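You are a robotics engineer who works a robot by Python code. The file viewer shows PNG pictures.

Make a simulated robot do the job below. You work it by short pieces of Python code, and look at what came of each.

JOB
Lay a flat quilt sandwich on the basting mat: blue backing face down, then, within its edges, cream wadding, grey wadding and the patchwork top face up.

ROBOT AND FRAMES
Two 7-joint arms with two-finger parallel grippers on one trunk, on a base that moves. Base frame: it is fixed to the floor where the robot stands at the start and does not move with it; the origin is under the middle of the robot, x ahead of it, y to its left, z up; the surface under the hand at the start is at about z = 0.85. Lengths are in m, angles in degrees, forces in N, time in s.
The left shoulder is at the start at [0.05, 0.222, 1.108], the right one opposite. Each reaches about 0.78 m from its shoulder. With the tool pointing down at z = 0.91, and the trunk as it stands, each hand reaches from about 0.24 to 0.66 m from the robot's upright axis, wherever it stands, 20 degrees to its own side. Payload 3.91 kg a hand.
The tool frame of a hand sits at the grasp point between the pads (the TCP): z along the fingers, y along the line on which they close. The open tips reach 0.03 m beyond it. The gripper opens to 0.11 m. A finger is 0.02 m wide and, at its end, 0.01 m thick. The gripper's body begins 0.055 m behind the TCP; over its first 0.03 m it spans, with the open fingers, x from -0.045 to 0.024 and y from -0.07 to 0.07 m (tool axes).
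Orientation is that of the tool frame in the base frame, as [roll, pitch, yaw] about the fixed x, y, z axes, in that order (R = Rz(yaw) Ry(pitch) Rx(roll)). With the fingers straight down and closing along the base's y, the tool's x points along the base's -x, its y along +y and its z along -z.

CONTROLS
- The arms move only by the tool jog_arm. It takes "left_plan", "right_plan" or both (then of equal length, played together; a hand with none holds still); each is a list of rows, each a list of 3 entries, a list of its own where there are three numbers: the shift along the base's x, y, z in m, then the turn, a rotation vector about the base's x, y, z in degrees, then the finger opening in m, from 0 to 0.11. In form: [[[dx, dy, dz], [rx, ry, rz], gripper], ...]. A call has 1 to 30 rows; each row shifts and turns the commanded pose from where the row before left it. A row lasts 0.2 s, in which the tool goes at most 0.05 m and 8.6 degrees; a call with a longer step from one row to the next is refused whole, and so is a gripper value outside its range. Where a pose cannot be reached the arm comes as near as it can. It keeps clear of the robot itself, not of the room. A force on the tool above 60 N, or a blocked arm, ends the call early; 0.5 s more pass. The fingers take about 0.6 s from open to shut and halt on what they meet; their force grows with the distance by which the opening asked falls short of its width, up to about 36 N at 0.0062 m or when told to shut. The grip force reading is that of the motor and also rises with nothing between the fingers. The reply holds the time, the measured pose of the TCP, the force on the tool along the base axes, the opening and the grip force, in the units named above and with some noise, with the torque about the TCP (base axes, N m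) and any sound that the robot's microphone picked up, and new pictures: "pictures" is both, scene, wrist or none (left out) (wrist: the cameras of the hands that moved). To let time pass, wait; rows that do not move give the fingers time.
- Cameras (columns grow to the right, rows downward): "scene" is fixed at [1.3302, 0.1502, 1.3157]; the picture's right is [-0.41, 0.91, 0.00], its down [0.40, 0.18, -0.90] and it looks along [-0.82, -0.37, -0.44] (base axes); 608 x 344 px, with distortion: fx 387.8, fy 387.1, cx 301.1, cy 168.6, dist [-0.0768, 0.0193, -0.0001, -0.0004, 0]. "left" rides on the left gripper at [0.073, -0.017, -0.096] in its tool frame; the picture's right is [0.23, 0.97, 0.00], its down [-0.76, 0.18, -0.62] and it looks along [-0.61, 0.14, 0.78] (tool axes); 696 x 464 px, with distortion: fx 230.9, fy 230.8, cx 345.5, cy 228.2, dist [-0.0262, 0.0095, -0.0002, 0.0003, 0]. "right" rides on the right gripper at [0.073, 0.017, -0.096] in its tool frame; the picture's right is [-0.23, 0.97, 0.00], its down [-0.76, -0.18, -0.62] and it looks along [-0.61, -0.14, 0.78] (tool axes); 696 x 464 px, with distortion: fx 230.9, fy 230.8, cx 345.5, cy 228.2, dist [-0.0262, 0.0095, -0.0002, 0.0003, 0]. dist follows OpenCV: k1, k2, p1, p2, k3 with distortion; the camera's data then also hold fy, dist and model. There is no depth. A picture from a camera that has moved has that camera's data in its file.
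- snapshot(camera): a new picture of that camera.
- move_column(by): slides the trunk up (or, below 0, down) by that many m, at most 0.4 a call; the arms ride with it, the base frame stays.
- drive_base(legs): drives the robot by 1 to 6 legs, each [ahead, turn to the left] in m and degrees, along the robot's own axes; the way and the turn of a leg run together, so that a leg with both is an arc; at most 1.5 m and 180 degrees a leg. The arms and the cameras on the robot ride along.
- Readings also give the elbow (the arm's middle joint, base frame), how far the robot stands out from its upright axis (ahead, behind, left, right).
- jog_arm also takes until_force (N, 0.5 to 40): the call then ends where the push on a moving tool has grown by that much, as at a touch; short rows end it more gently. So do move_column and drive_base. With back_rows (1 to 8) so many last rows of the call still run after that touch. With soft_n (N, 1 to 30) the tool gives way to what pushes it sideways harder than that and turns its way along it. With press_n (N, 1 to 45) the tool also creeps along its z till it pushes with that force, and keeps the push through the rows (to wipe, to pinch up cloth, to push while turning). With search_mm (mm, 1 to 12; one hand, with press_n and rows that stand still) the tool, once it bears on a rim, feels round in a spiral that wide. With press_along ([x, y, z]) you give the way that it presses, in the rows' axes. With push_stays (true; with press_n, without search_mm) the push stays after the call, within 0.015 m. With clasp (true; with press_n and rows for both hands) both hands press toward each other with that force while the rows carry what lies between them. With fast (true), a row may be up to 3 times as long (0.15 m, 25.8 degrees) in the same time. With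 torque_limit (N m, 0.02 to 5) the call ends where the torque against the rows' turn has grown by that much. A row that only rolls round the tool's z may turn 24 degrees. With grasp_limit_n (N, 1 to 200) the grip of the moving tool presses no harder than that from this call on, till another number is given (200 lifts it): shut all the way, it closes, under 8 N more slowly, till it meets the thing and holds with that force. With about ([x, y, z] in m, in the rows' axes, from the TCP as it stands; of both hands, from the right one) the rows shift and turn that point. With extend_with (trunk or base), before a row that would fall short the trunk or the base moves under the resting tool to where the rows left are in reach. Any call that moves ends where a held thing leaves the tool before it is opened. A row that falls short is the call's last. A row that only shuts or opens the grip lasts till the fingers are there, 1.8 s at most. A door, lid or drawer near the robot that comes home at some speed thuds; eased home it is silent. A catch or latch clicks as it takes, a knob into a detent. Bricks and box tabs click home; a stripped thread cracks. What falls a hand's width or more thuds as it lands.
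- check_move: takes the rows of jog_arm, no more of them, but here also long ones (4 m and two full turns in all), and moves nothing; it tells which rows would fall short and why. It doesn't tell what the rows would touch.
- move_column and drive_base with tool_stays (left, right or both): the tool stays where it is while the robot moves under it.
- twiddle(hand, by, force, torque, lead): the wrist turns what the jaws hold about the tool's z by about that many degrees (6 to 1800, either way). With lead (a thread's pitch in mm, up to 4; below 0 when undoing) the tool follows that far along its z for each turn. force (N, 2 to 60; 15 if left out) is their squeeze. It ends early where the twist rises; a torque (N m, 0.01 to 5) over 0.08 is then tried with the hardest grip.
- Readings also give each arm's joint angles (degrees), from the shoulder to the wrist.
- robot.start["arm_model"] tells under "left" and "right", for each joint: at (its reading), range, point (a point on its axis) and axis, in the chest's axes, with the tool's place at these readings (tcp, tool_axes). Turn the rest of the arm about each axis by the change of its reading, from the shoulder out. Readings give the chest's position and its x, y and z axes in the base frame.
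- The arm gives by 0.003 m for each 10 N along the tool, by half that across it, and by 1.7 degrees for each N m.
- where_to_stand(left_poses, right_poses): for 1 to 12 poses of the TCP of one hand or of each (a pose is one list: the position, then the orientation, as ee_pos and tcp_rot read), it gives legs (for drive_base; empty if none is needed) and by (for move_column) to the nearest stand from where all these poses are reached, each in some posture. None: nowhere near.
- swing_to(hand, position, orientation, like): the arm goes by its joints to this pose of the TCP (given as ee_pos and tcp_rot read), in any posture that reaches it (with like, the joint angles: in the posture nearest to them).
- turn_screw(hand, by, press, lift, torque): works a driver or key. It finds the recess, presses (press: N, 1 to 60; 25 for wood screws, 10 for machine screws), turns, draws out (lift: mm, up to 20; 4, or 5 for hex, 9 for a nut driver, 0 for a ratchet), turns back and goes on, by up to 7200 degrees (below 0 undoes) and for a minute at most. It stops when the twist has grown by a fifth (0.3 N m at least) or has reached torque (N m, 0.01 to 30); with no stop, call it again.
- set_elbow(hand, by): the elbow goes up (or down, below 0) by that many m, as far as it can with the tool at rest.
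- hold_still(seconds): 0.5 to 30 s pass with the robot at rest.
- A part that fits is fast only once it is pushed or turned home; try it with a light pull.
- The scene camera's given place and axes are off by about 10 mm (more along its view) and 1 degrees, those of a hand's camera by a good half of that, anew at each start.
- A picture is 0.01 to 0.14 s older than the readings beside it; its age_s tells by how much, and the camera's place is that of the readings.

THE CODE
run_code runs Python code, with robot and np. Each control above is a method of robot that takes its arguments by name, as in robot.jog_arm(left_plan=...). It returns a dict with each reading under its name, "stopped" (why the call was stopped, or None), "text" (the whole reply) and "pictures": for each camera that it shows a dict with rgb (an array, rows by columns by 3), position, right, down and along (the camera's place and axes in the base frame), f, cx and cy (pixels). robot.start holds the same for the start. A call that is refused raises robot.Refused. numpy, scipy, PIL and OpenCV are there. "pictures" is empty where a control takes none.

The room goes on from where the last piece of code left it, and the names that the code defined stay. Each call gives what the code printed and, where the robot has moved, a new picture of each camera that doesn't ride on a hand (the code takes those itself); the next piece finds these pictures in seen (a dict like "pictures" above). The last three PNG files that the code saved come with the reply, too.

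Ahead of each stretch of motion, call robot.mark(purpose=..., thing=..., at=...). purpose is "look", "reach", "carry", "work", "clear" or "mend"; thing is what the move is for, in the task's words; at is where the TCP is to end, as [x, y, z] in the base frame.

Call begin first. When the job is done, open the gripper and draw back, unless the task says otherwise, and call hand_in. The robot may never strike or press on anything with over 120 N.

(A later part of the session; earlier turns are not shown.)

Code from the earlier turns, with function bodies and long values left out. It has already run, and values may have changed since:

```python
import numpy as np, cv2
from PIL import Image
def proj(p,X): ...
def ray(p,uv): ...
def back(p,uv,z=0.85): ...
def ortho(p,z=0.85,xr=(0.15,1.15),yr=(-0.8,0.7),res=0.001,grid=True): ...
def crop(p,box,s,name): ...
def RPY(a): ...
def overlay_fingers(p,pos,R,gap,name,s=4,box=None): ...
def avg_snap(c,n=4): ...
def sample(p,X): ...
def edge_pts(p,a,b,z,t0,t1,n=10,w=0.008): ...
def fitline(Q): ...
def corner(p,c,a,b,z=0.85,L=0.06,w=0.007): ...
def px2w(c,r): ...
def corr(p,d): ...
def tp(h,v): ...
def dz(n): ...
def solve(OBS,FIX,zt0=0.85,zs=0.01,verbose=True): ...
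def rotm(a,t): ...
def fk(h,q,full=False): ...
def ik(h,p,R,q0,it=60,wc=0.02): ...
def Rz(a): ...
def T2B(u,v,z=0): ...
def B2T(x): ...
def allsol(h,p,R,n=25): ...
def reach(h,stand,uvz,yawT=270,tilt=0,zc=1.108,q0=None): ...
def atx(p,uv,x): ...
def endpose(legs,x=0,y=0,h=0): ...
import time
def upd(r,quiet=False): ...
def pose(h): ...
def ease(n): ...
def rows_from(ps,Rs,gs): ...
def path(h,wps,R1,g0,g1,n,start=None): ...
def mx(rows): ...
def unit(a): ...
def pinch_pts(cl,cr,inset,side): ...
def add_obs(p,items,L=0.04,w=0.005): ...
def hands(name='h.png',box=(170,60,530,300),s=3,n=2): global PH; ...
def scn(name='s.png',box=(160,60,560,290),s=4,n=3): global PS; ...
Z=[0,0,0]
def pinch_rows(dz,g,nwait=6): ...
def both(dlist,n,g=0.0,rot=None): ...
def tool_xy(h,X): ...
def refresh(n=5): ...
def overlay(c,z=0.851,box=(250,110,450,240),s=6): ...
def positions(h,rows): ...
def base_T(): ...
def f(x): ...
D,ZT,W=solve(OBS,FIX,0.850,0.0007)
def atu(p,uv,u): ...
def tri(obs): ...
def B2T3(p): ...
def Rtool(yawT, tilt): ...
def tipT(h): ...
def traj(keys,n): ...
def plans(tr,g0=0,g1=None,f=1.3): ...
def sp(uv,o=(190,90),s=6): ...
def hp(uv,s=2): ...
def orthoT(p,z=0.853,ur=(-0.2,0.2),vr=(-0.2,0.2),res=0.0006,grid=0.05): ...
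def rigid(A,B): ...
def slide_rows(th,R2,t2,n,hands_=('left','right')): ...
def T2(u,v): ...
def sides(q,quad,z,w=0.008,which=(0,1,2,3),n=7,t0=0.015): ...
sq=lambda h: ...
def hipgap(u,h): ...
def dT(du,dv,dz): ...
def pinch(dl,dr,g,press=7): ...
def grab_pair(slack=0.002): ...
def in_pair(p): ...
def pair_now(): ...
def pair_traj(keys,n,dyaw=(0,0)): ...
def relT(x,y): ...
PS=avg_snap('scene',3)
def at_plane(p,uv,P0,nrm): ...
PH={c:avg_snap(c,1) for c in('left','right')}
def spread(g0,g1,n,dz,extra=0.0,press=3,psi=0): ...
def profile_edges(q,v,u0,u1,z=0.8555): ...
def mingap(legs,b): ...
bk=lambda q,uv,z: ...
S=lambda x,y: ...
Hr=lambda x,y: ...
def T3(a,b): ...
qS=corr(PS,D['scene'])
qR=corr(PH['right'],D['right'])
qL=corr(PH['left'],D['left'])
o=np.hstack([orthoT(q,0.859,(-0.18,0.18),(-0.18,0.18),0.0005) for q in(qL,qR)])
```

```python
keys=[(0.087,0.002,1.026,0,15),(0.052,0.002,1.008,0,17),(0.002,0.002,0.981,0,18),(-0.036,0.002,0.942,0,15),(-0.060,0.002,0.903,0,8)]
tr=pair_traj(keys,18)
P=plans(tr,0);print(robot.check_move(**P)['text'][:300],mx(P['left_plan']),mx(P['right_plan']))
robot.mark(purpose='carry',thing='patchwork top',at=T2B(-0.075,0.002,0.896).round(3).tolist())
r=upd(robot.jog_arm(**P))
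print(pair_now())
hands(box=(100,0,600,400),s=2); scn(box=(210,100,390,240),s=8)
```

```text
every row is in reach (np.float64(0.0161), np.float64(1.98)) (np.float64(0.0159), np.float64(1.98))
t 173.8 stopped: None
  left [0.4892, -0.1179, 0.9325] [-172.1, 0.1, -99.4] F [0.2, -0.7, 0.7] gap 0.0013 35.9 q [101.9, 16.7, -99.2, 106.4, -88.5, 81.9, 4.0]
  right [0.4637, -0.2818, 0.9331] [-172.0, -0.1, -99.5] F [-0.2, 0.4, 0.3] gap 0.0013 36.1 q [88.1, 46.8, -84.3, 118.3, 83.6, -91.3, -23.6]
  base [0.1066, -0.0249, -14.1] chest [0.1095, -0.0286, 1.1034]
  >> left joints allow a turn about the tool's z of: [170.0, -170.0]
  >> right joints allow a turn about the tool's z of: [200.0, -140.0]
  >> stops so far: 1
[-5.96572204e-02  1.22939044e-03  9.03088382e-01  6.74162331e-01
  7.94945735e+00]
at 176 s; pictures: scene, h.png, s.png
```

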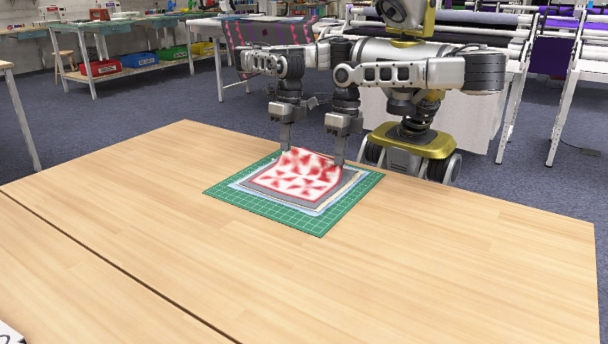

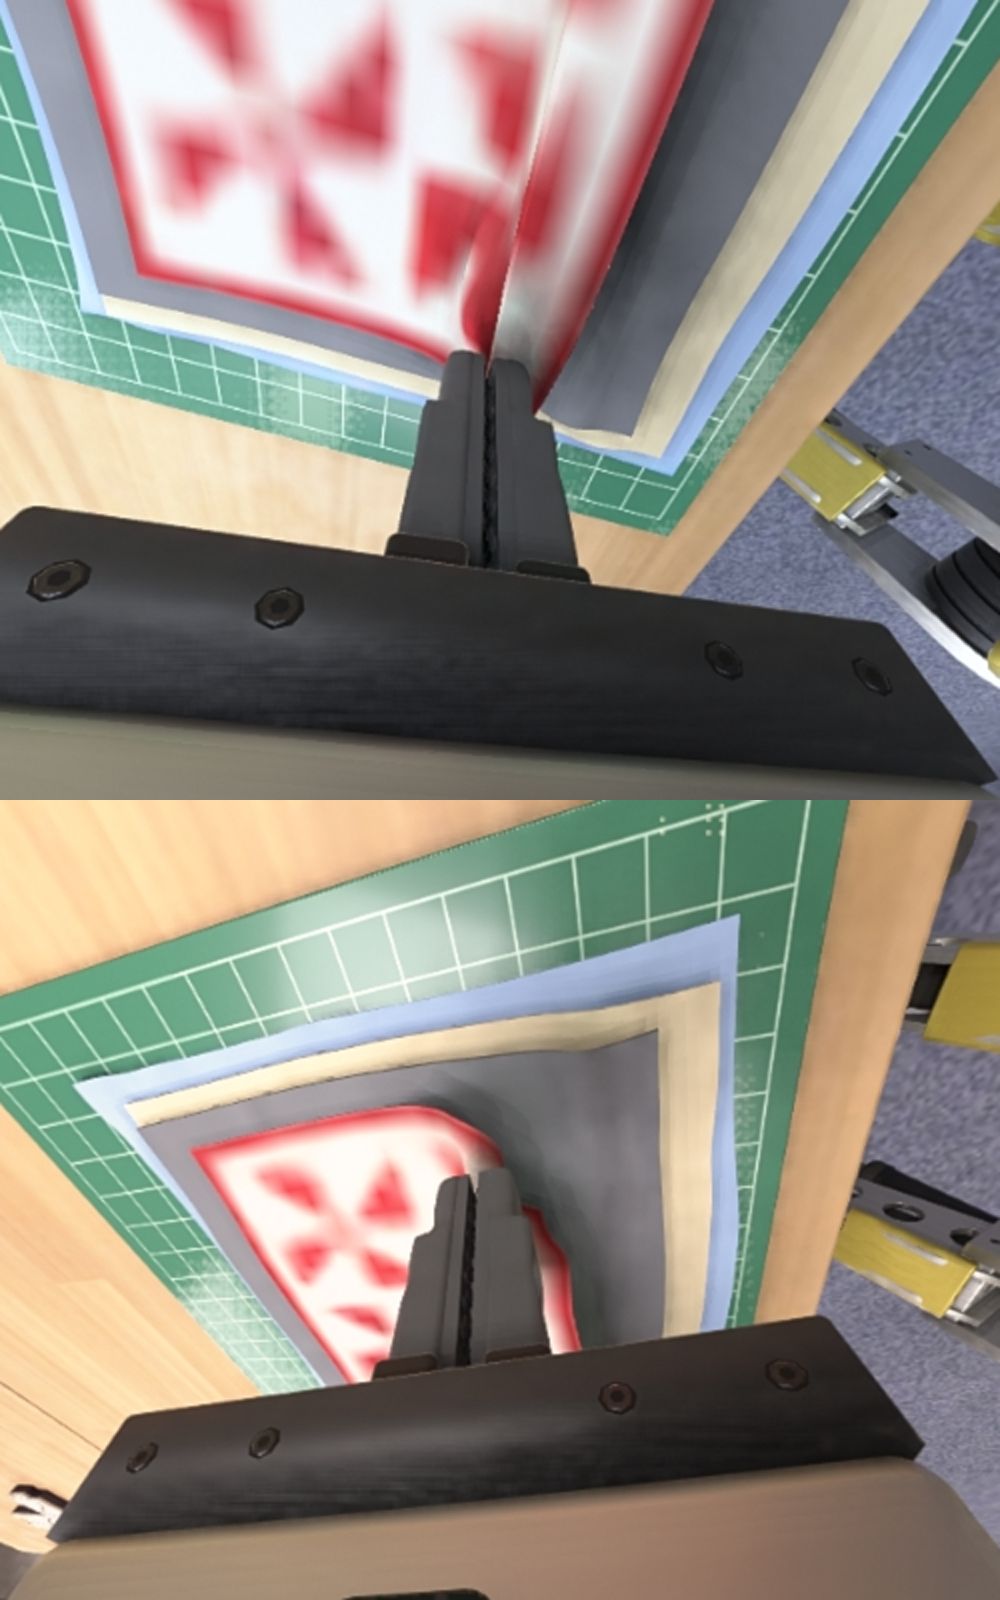

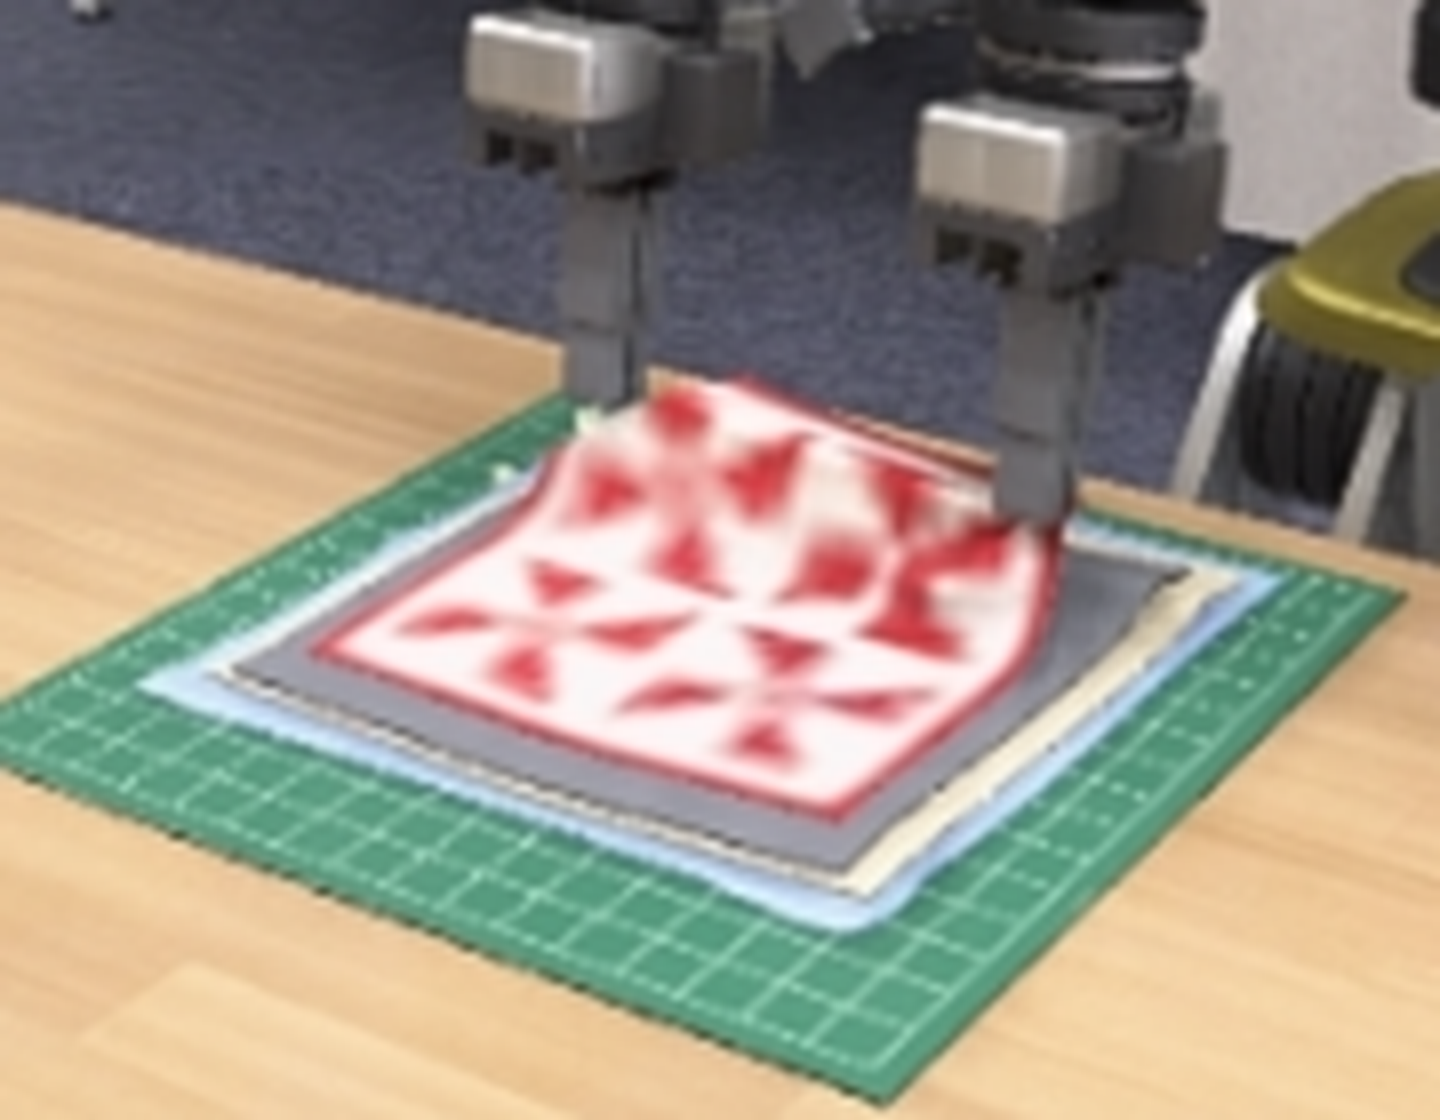

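```python
qS=corr(PS,D['scene']);qR=corr(PH['right'],D['right']);qL=corr(PH['left'],D['left'])
print('far L', bk(qL,sp((137,273),(100,0),2),0.861), bk(qS,sp((838,826),(210,100),8),0.861))
print('far R', bk(qR,sp((190,1150-800),(100,0),2),0.861), bk(qS,sp((308,655),(210,100),8),0.861))
o=np.hstack([orthoT(q,0.860,(-0.18,0.18),(-0.18,0.18),0.0006) for q in(qL,qR,qS)])
Image.fromarray(o).save('o.png')
crop(PH['right'],(280,130,420,290),7,'h.png')
scn(box=(265,135,325,175),s=20,n=6)
```

```text
far L [0.07922966 0.09985905 0.861     ] [0.07590539 0.09730523 0.861     ]
far R [ 0.07812743 -0.09842559  0.861     ] [ 0.07895629 -0.09557487  0.861     ]
at 179 s; pictures: o.png, h.png, s.png
```

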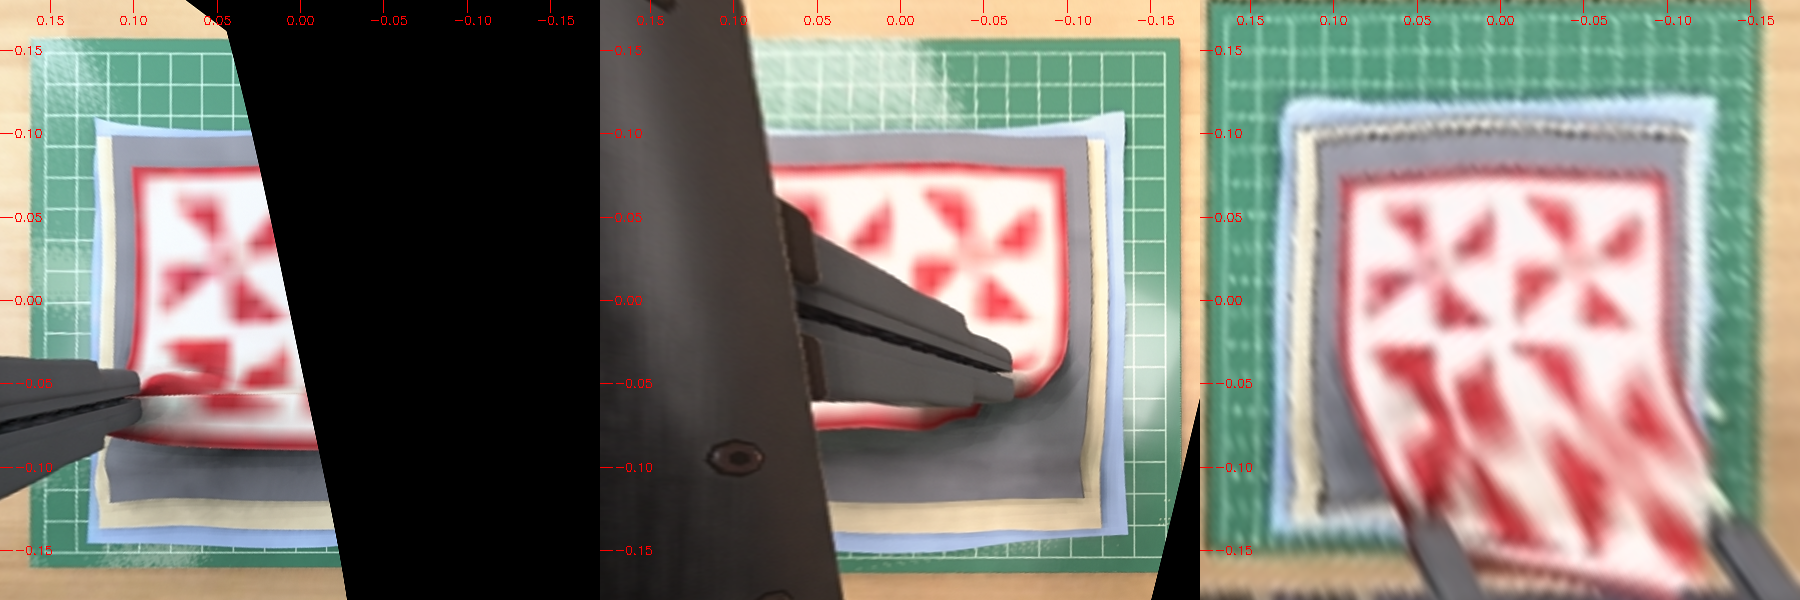

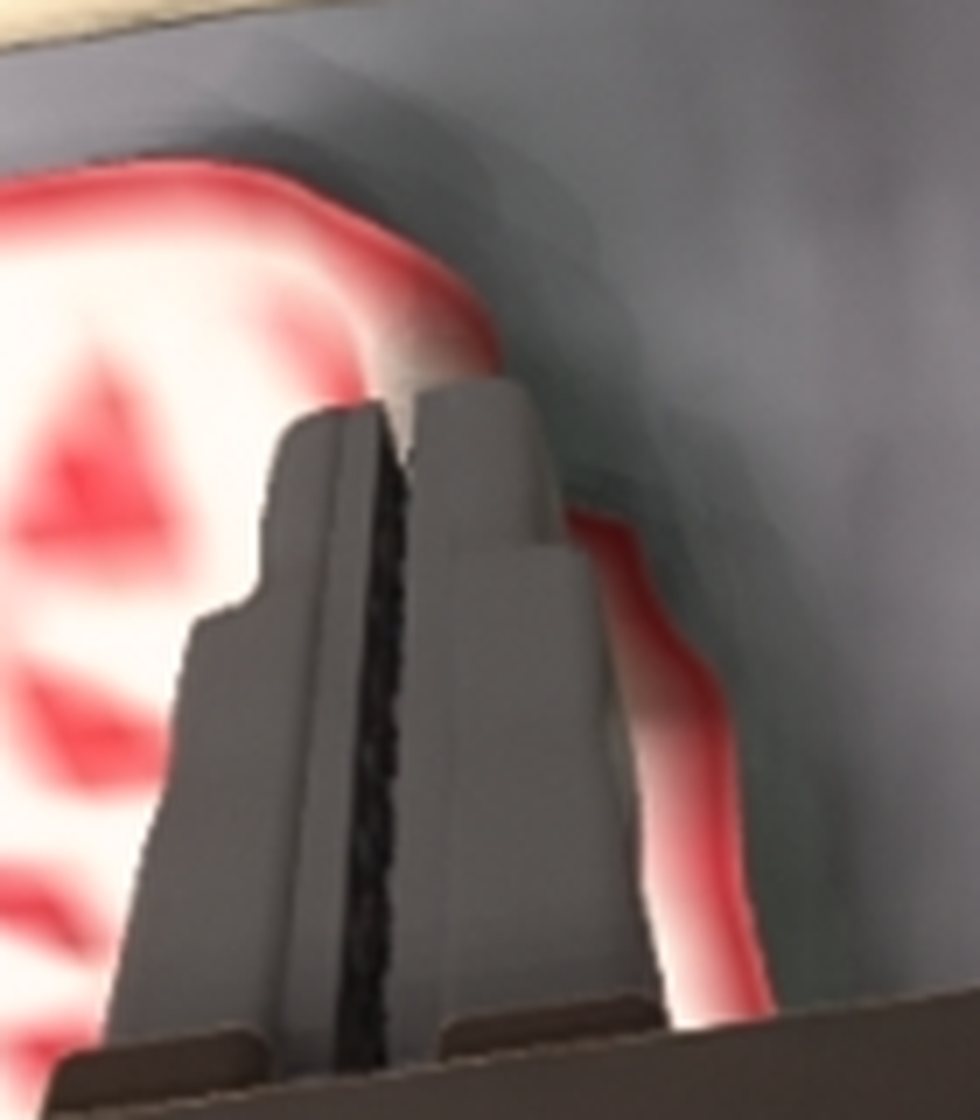

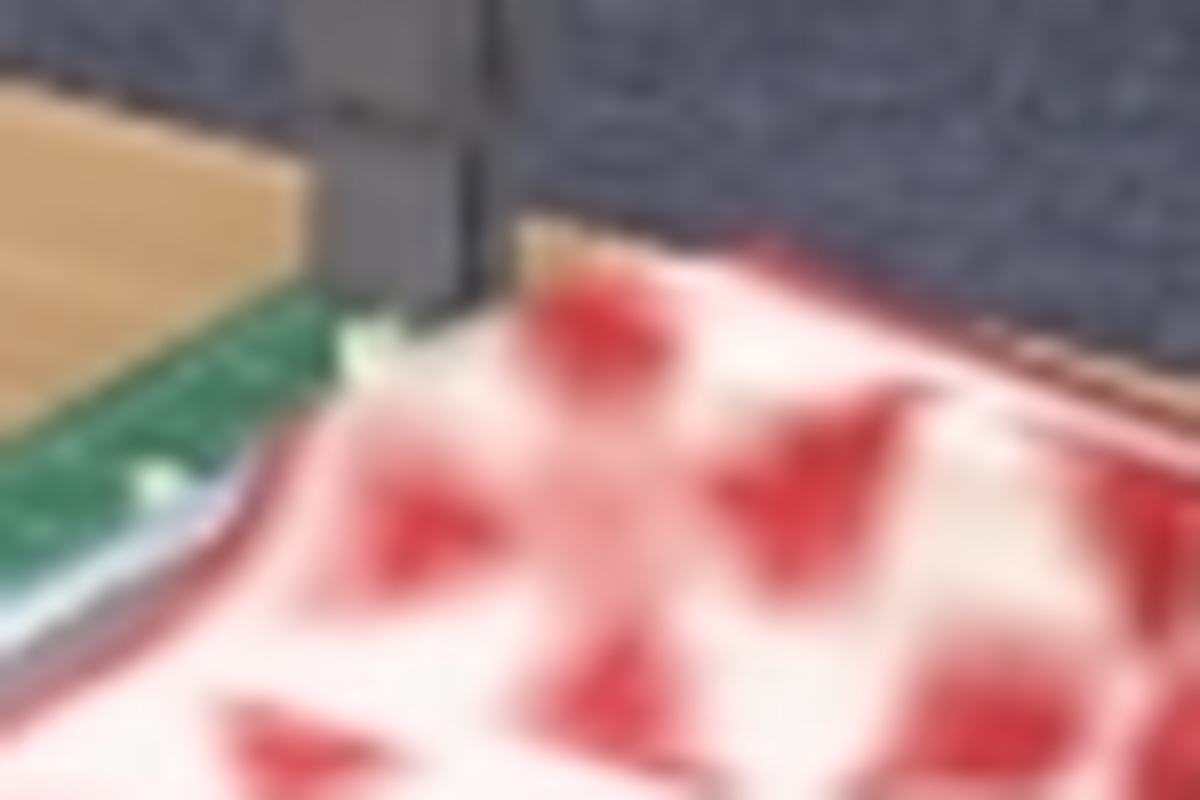

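```python
l,rr=tipT('left'),tipT('right');print(l,rr)
tr=traj({'left':[(-0.037,l[1],0.934,270,8)],'right':[(-0.035,rr[1]+0.001,0.938,270,-18)]},7)
P=plans(tr,0);print(robot.check_move(**P)['text'][:300],mx(P['left_plan']),mx(P['right_plan']))
robot.mark(purpose='mend',thing='patchwork top, curled corner',at=T2B(-0.026,rr[1],0.967).round(3).tolist())
r=upd(robot.jog_arm(**P))
print(tipT('left'),tipT('right'))
hands(box=(200,60,500,300),s=3); scn(box=(225,100,365,220),s=10)
```

```text
[-0.06063371  0.08421531  0.90278476] [-0.05868073 -0.08175653  0.903392  ]
every row is in reach (np.float64(0.0075), np.float64(0.11)) (np.float64(0.0098), np.float64(5.0))
t 181.7 stopped: None
  left [0.5146, -0.1227, 0.9648] [-172.1, 0.1, -99.4] F [0.2, -0.9, 0.3] gap 0.0013 36.1 q [103.2, 16.7, -97.5, 101.0, -86.2, 83.9, -1.6]
  right [0.4998, -0.2861, 0.9661] [161.9, -0.3, -99.5] F [1.1, 0.6, -0.3] gap 0.0013 36.2 q [90.8, 32.4, -85.0, 85.3, 104.1, -107.4, -38.9]
  base [0.1066, -0.0249, -14.1] chest [0.1091, -0.0294, 1.1132]
  >> left joints allow a turn about the tool's z of: [170.0, -200.0]
  >> right joints allow a turn about the tool's z of: [220.0, -130.0]
  >> stops so far: 1
[-0.03478982  0.08367335  0.93508476] [-0.0358616  -0.08013679  0.93758492]
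at 183 s; pictures: scene, h.png, s.png
```

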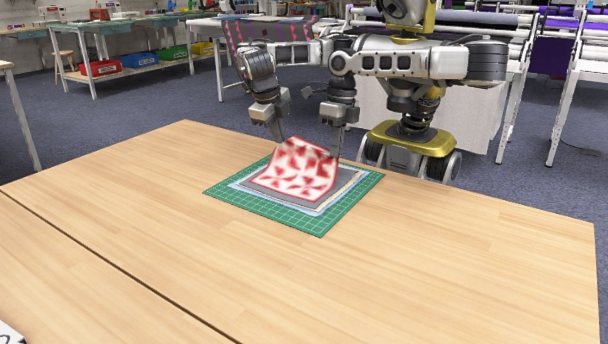

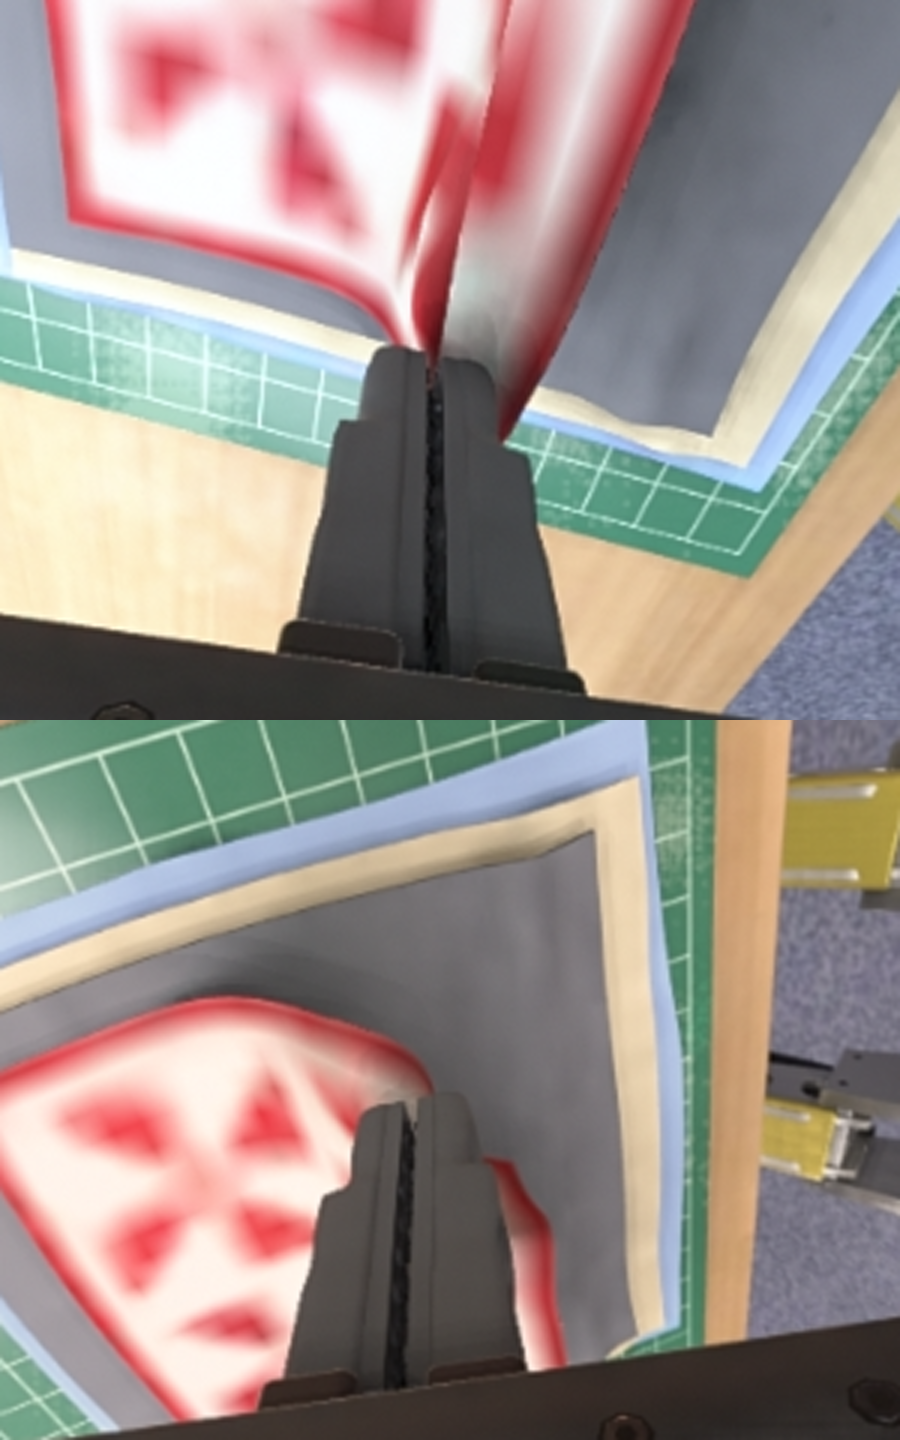

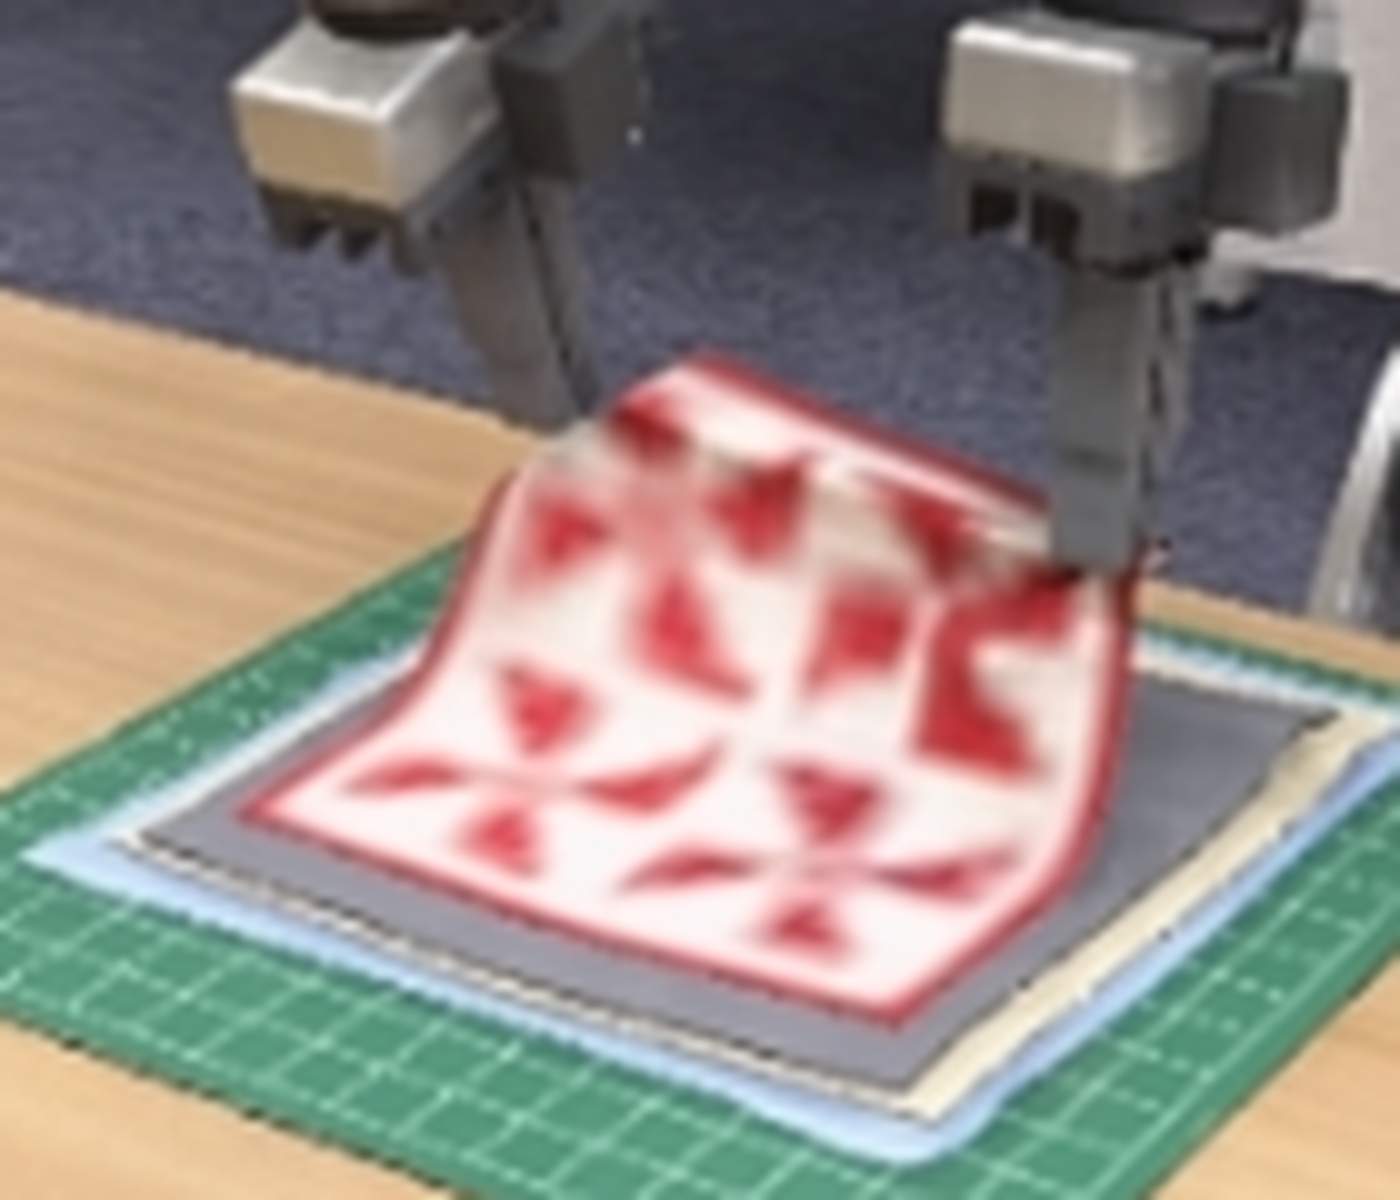

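```python
robot.mark(purpose='clear',thing='patchwork top, right corner',at=(pose('right')[0]-0.015*pose('right')[1][:,2]).round(3).tolist())
zt=pose('right')[1][:,2]
r=upd(robot.jog_arm(right_plan=[[Z,Z,0.012],[Z,Z,0.02],[(-0.007*zt).round(4).tolist(),Z,0.02],[(-0.008*zt).round(4).tolist(),Z,0.02]]))
time.sleep(0.5)
hands(box=(200,60,500,300),s=3); scn(box=(225,100,365,220),s=10)
```

```text
t 185.2 stopped: None
  left [0.5141, -0.1227, 0.9653] [-172.1, 0.1, -99.5] F [-0.5, -0.2, 0.0] gap 0.0013 35.8 q [104.0, 16.7, -96.8, 100.8, -85.2, 84.7, -1.9]
  right [0.506, -0.2882, 0.9802] [161.8, 0.4, -99.6] F [0.4, -0.7, -0.1] gap 0.02 0.0 q [96.4, 31.7, -89.2, 82.9, 108.9, -106.9, -40.6]
  base [0.1066, -0.0249, -14.1] chest [0.1086, -0.0281, 1.1064]
  >> right joints allow a turn about the tool's z of: [220.0, -130.0]
  >> stops so far: 1
at 185 s; pictures: scene, h.png, s.png
```

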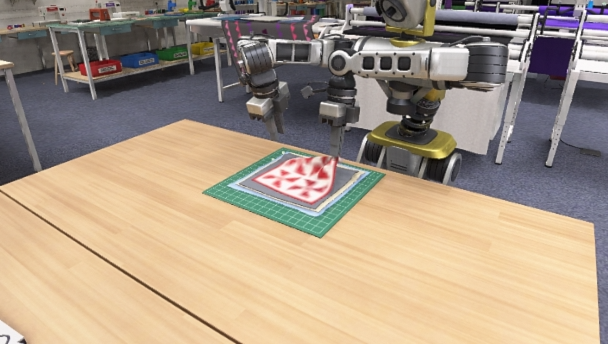

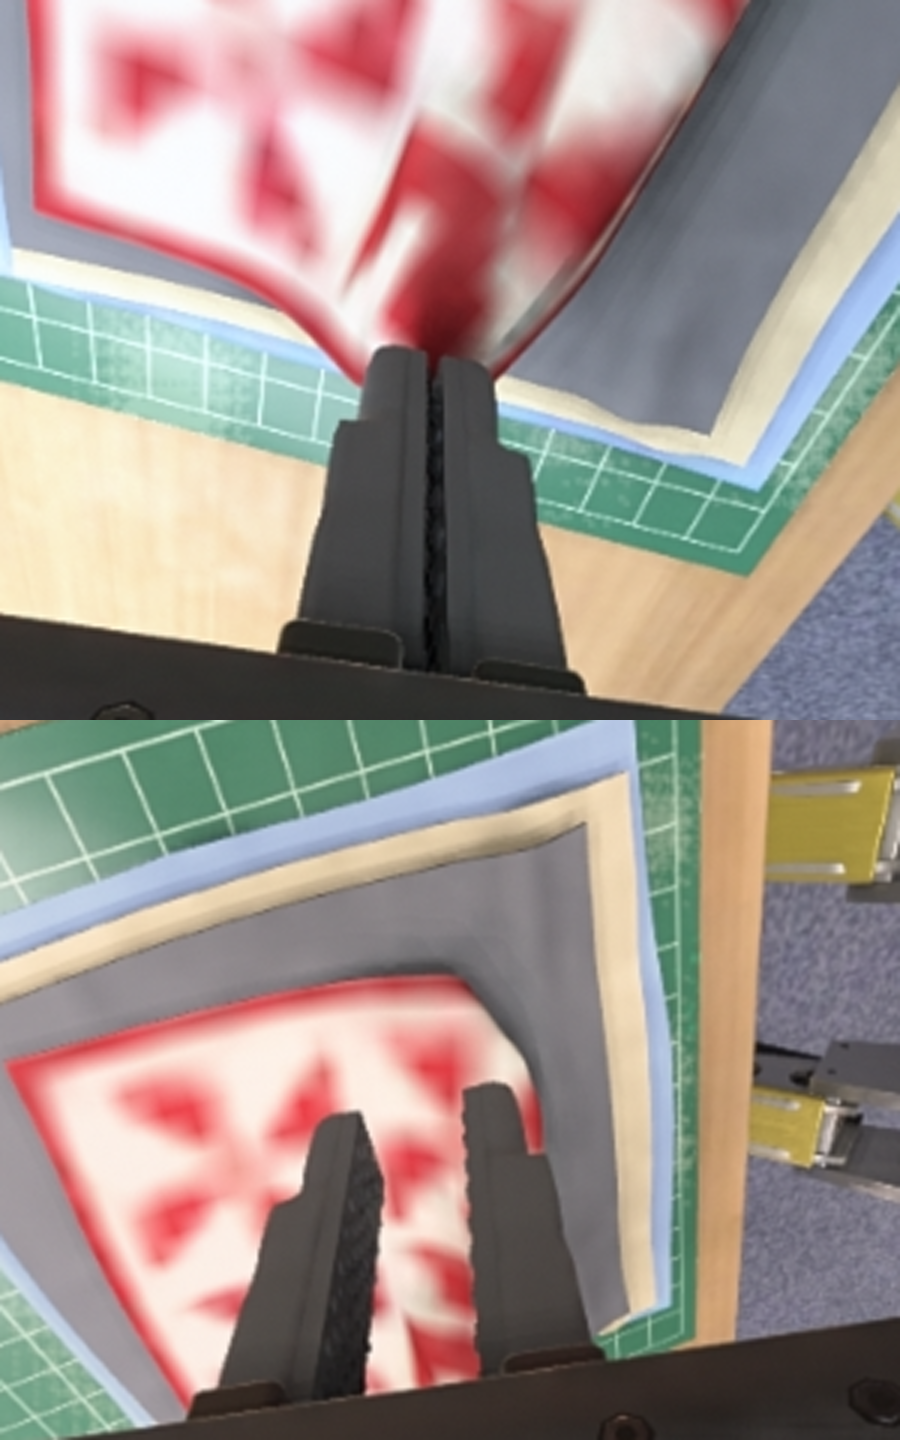

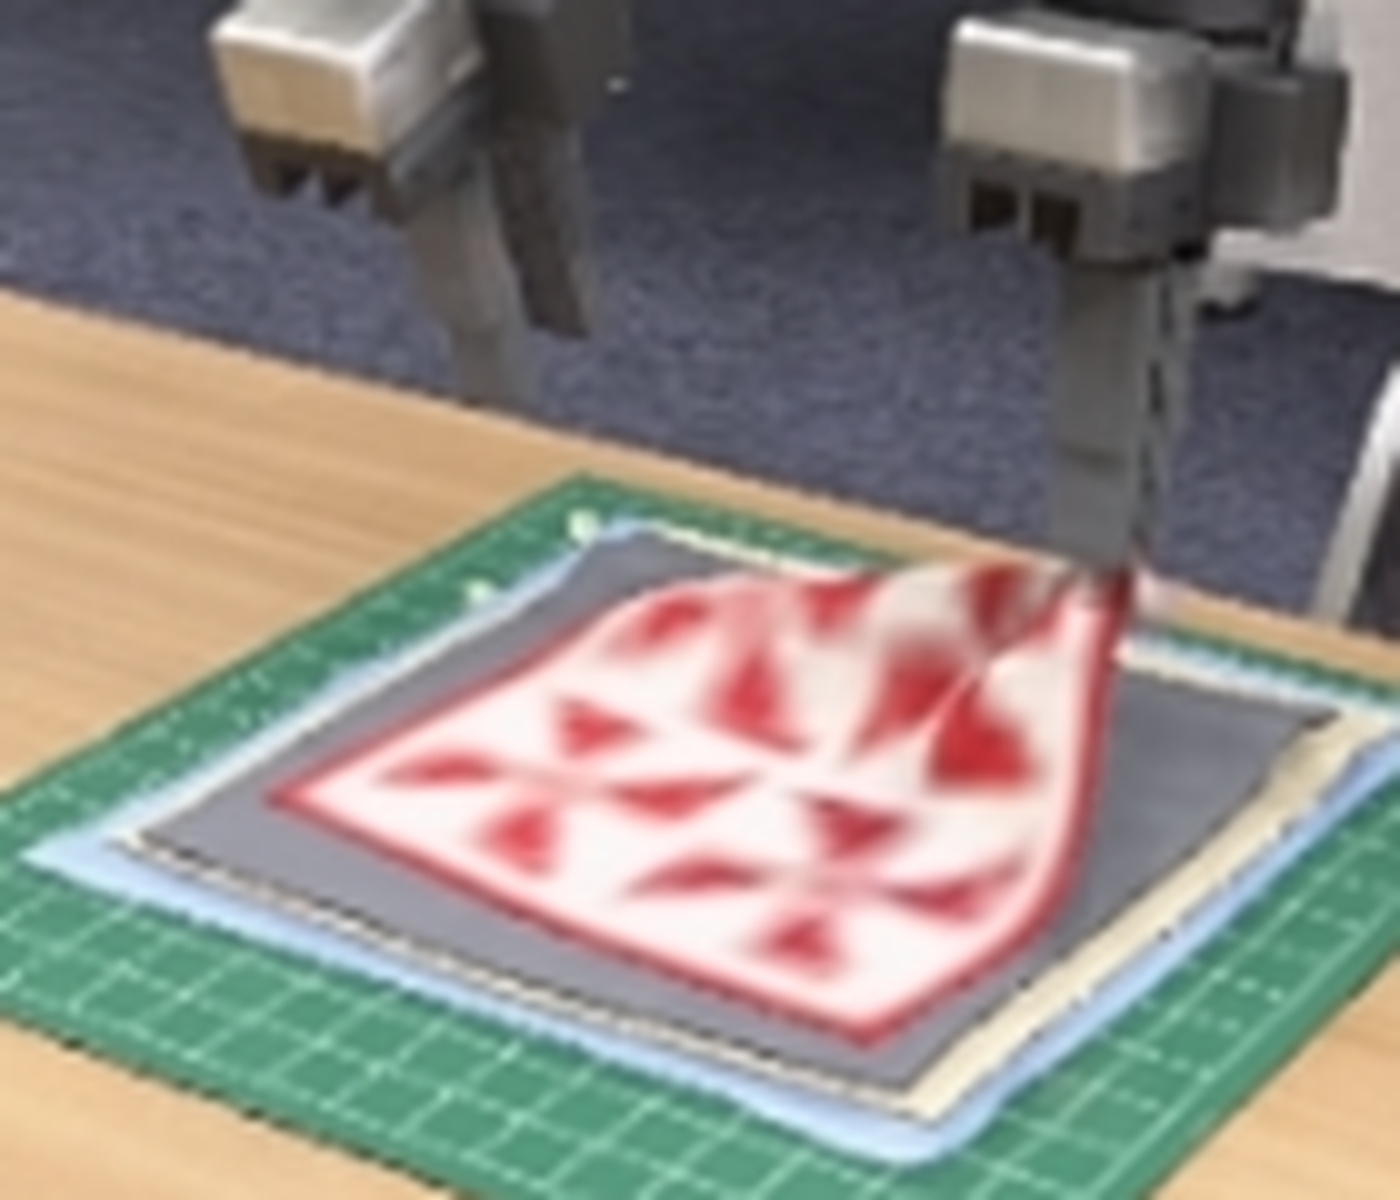

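```python
hands(box=(200,60,500,300),s=3,n=3)
qS=corr(PS,D['scene']);qR=corr(PH['right'],D['right']);qL=corr(PH['left'],D['left'])
o=np.hstack([orthoT(q,0.861,(-0.16,0.14),(-0.15,0.15),0.0005) for q in(qL,qR,qS)])
Image.fromarray(o).save('o.png')
crop(PH['right'],(290,120,430,300),7,'h.png')
Image.fromarray(cv2.resize(PH['left']['rgb'],None,fx=2,fy=2,interpolation=cv2.INTER_CUBIC)).save('l.png')
print(tipT('left'),tipT('right'))
```

```text
[-0.03528287  0.08358363  0.93558476] [-0.02944943 -0.08082008  0.95170153]
at 185 s; pictures: o.png, h.png, l.png
```

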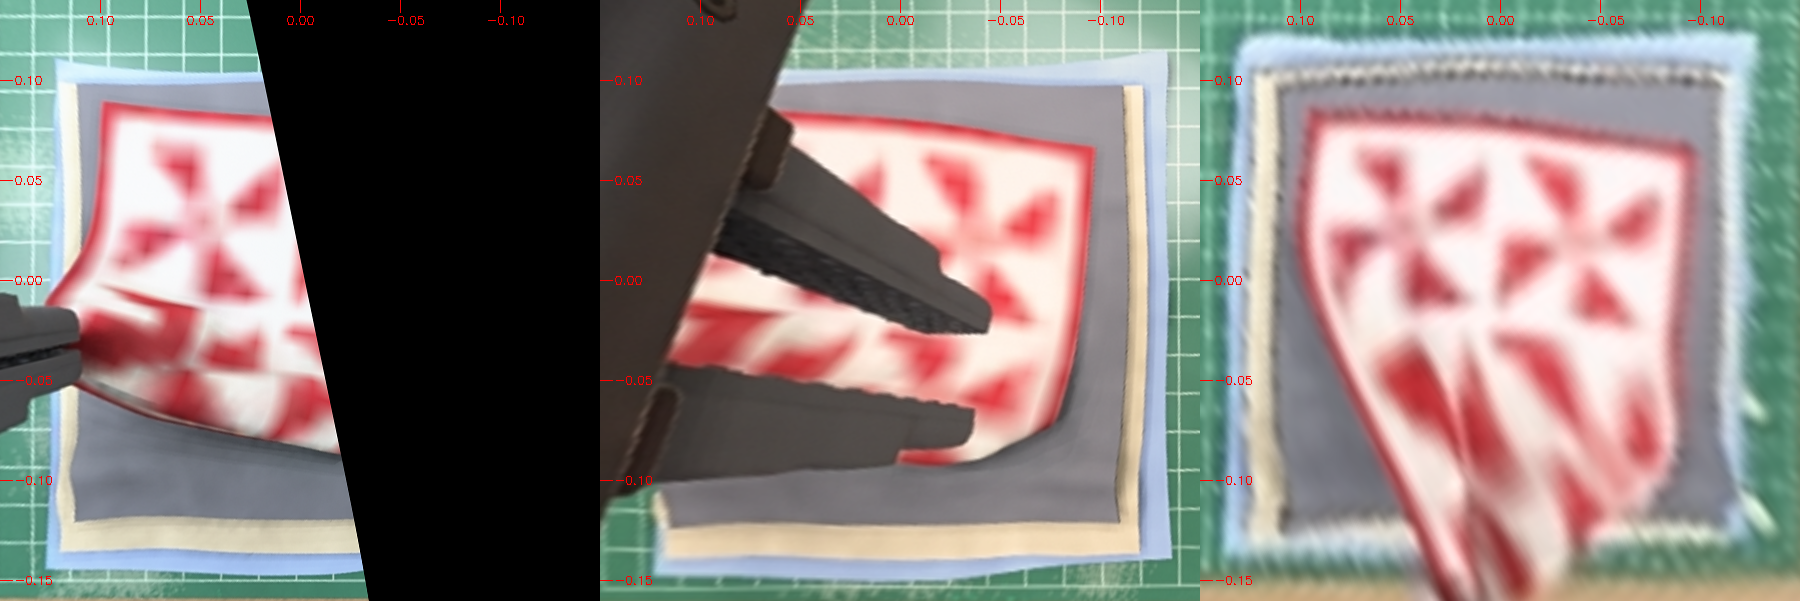

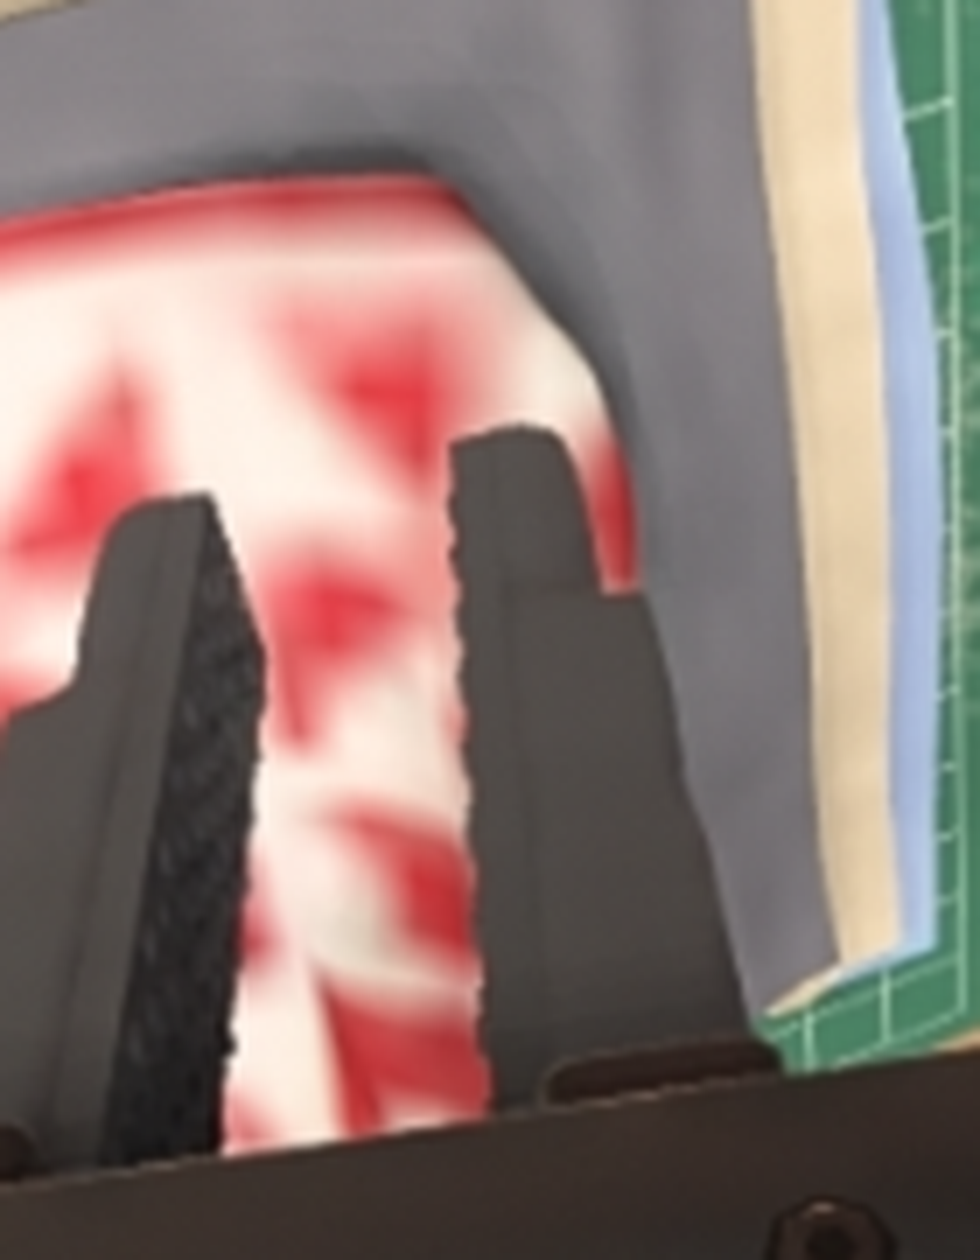

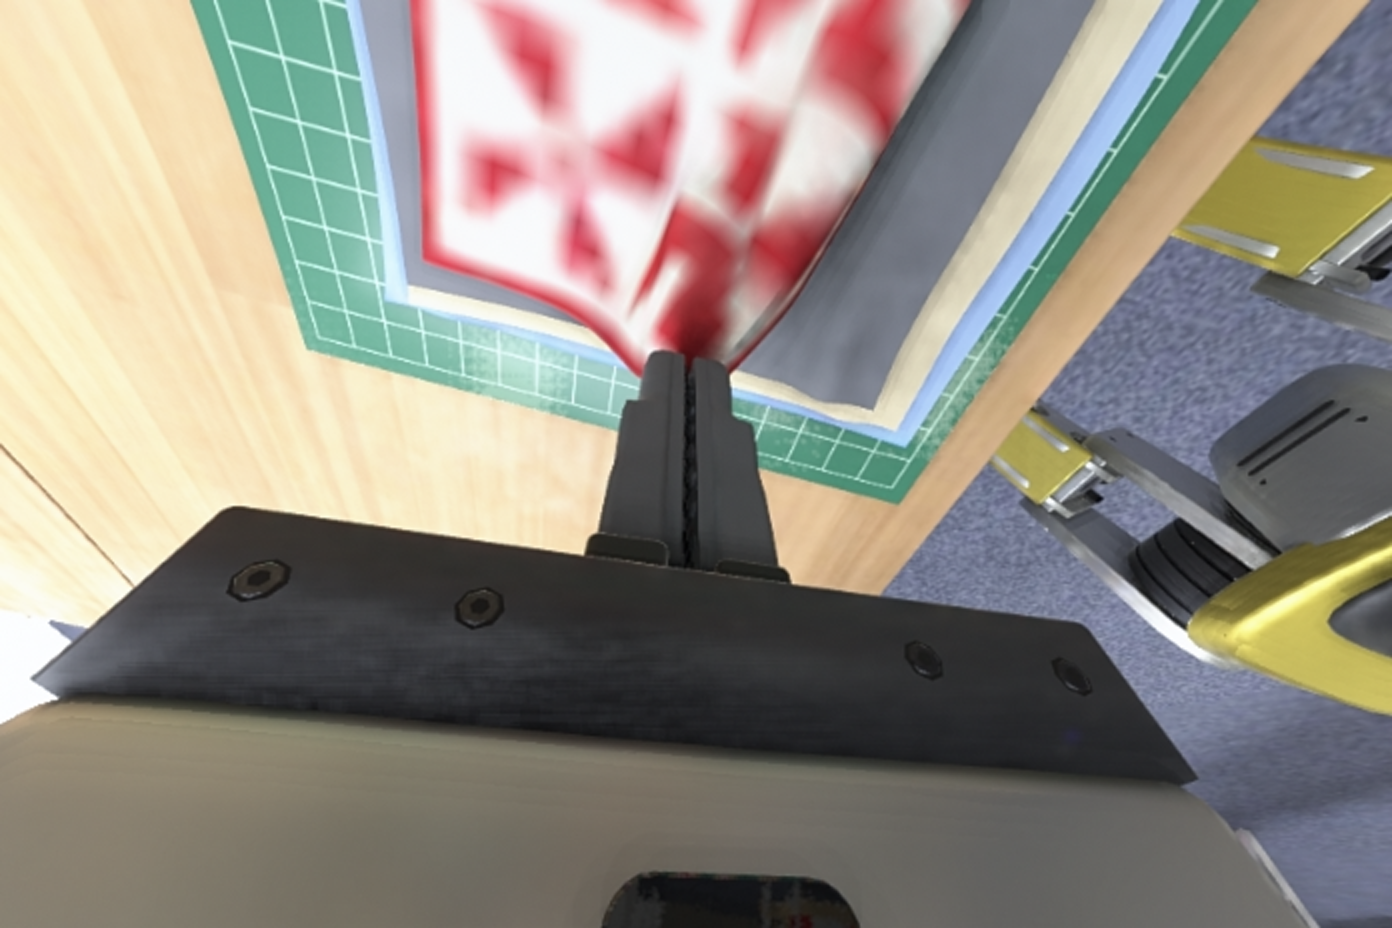

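```python
scn(box=(270,140,350,190),s=18,n=6)
qS=corr(PS,D['scene'])
S0=lambda x,y:sp((x,y),(225,100),10); Hr=lambda x,y:sp((x,y),(290,120),7)
print('-v blade',T3(S0(668,622),Hr(385,390)))
print('far blade',T3(S0(755,695),Hr(325,615)))
print('right edge end',T3(S0(630,598),Hr(440,178)))
Q0={'S':qS,'R':qR,'L':qL}
Image.fromarray(cv2.resize(PH['left']['rgb'][0:220,280:520],None,fx=5,fy=5,interpolation=cv2.INTER_CUBIC)).save('l.png')
```

```text
-v blade (array([-0.0539, -0.0552,  0.8734]), np.float64(0.05), np.float64(0.13))
far blade (array([-0.0382, -0.0182,  0.8671]), np.float64(0.58), np.float64(1.38))
right edge end (array([-0.0697, -0.0793,  0.8681]), np.float64(0.14), np.float64(0.41))
at 185 s; pictures: s.png, l.png
```

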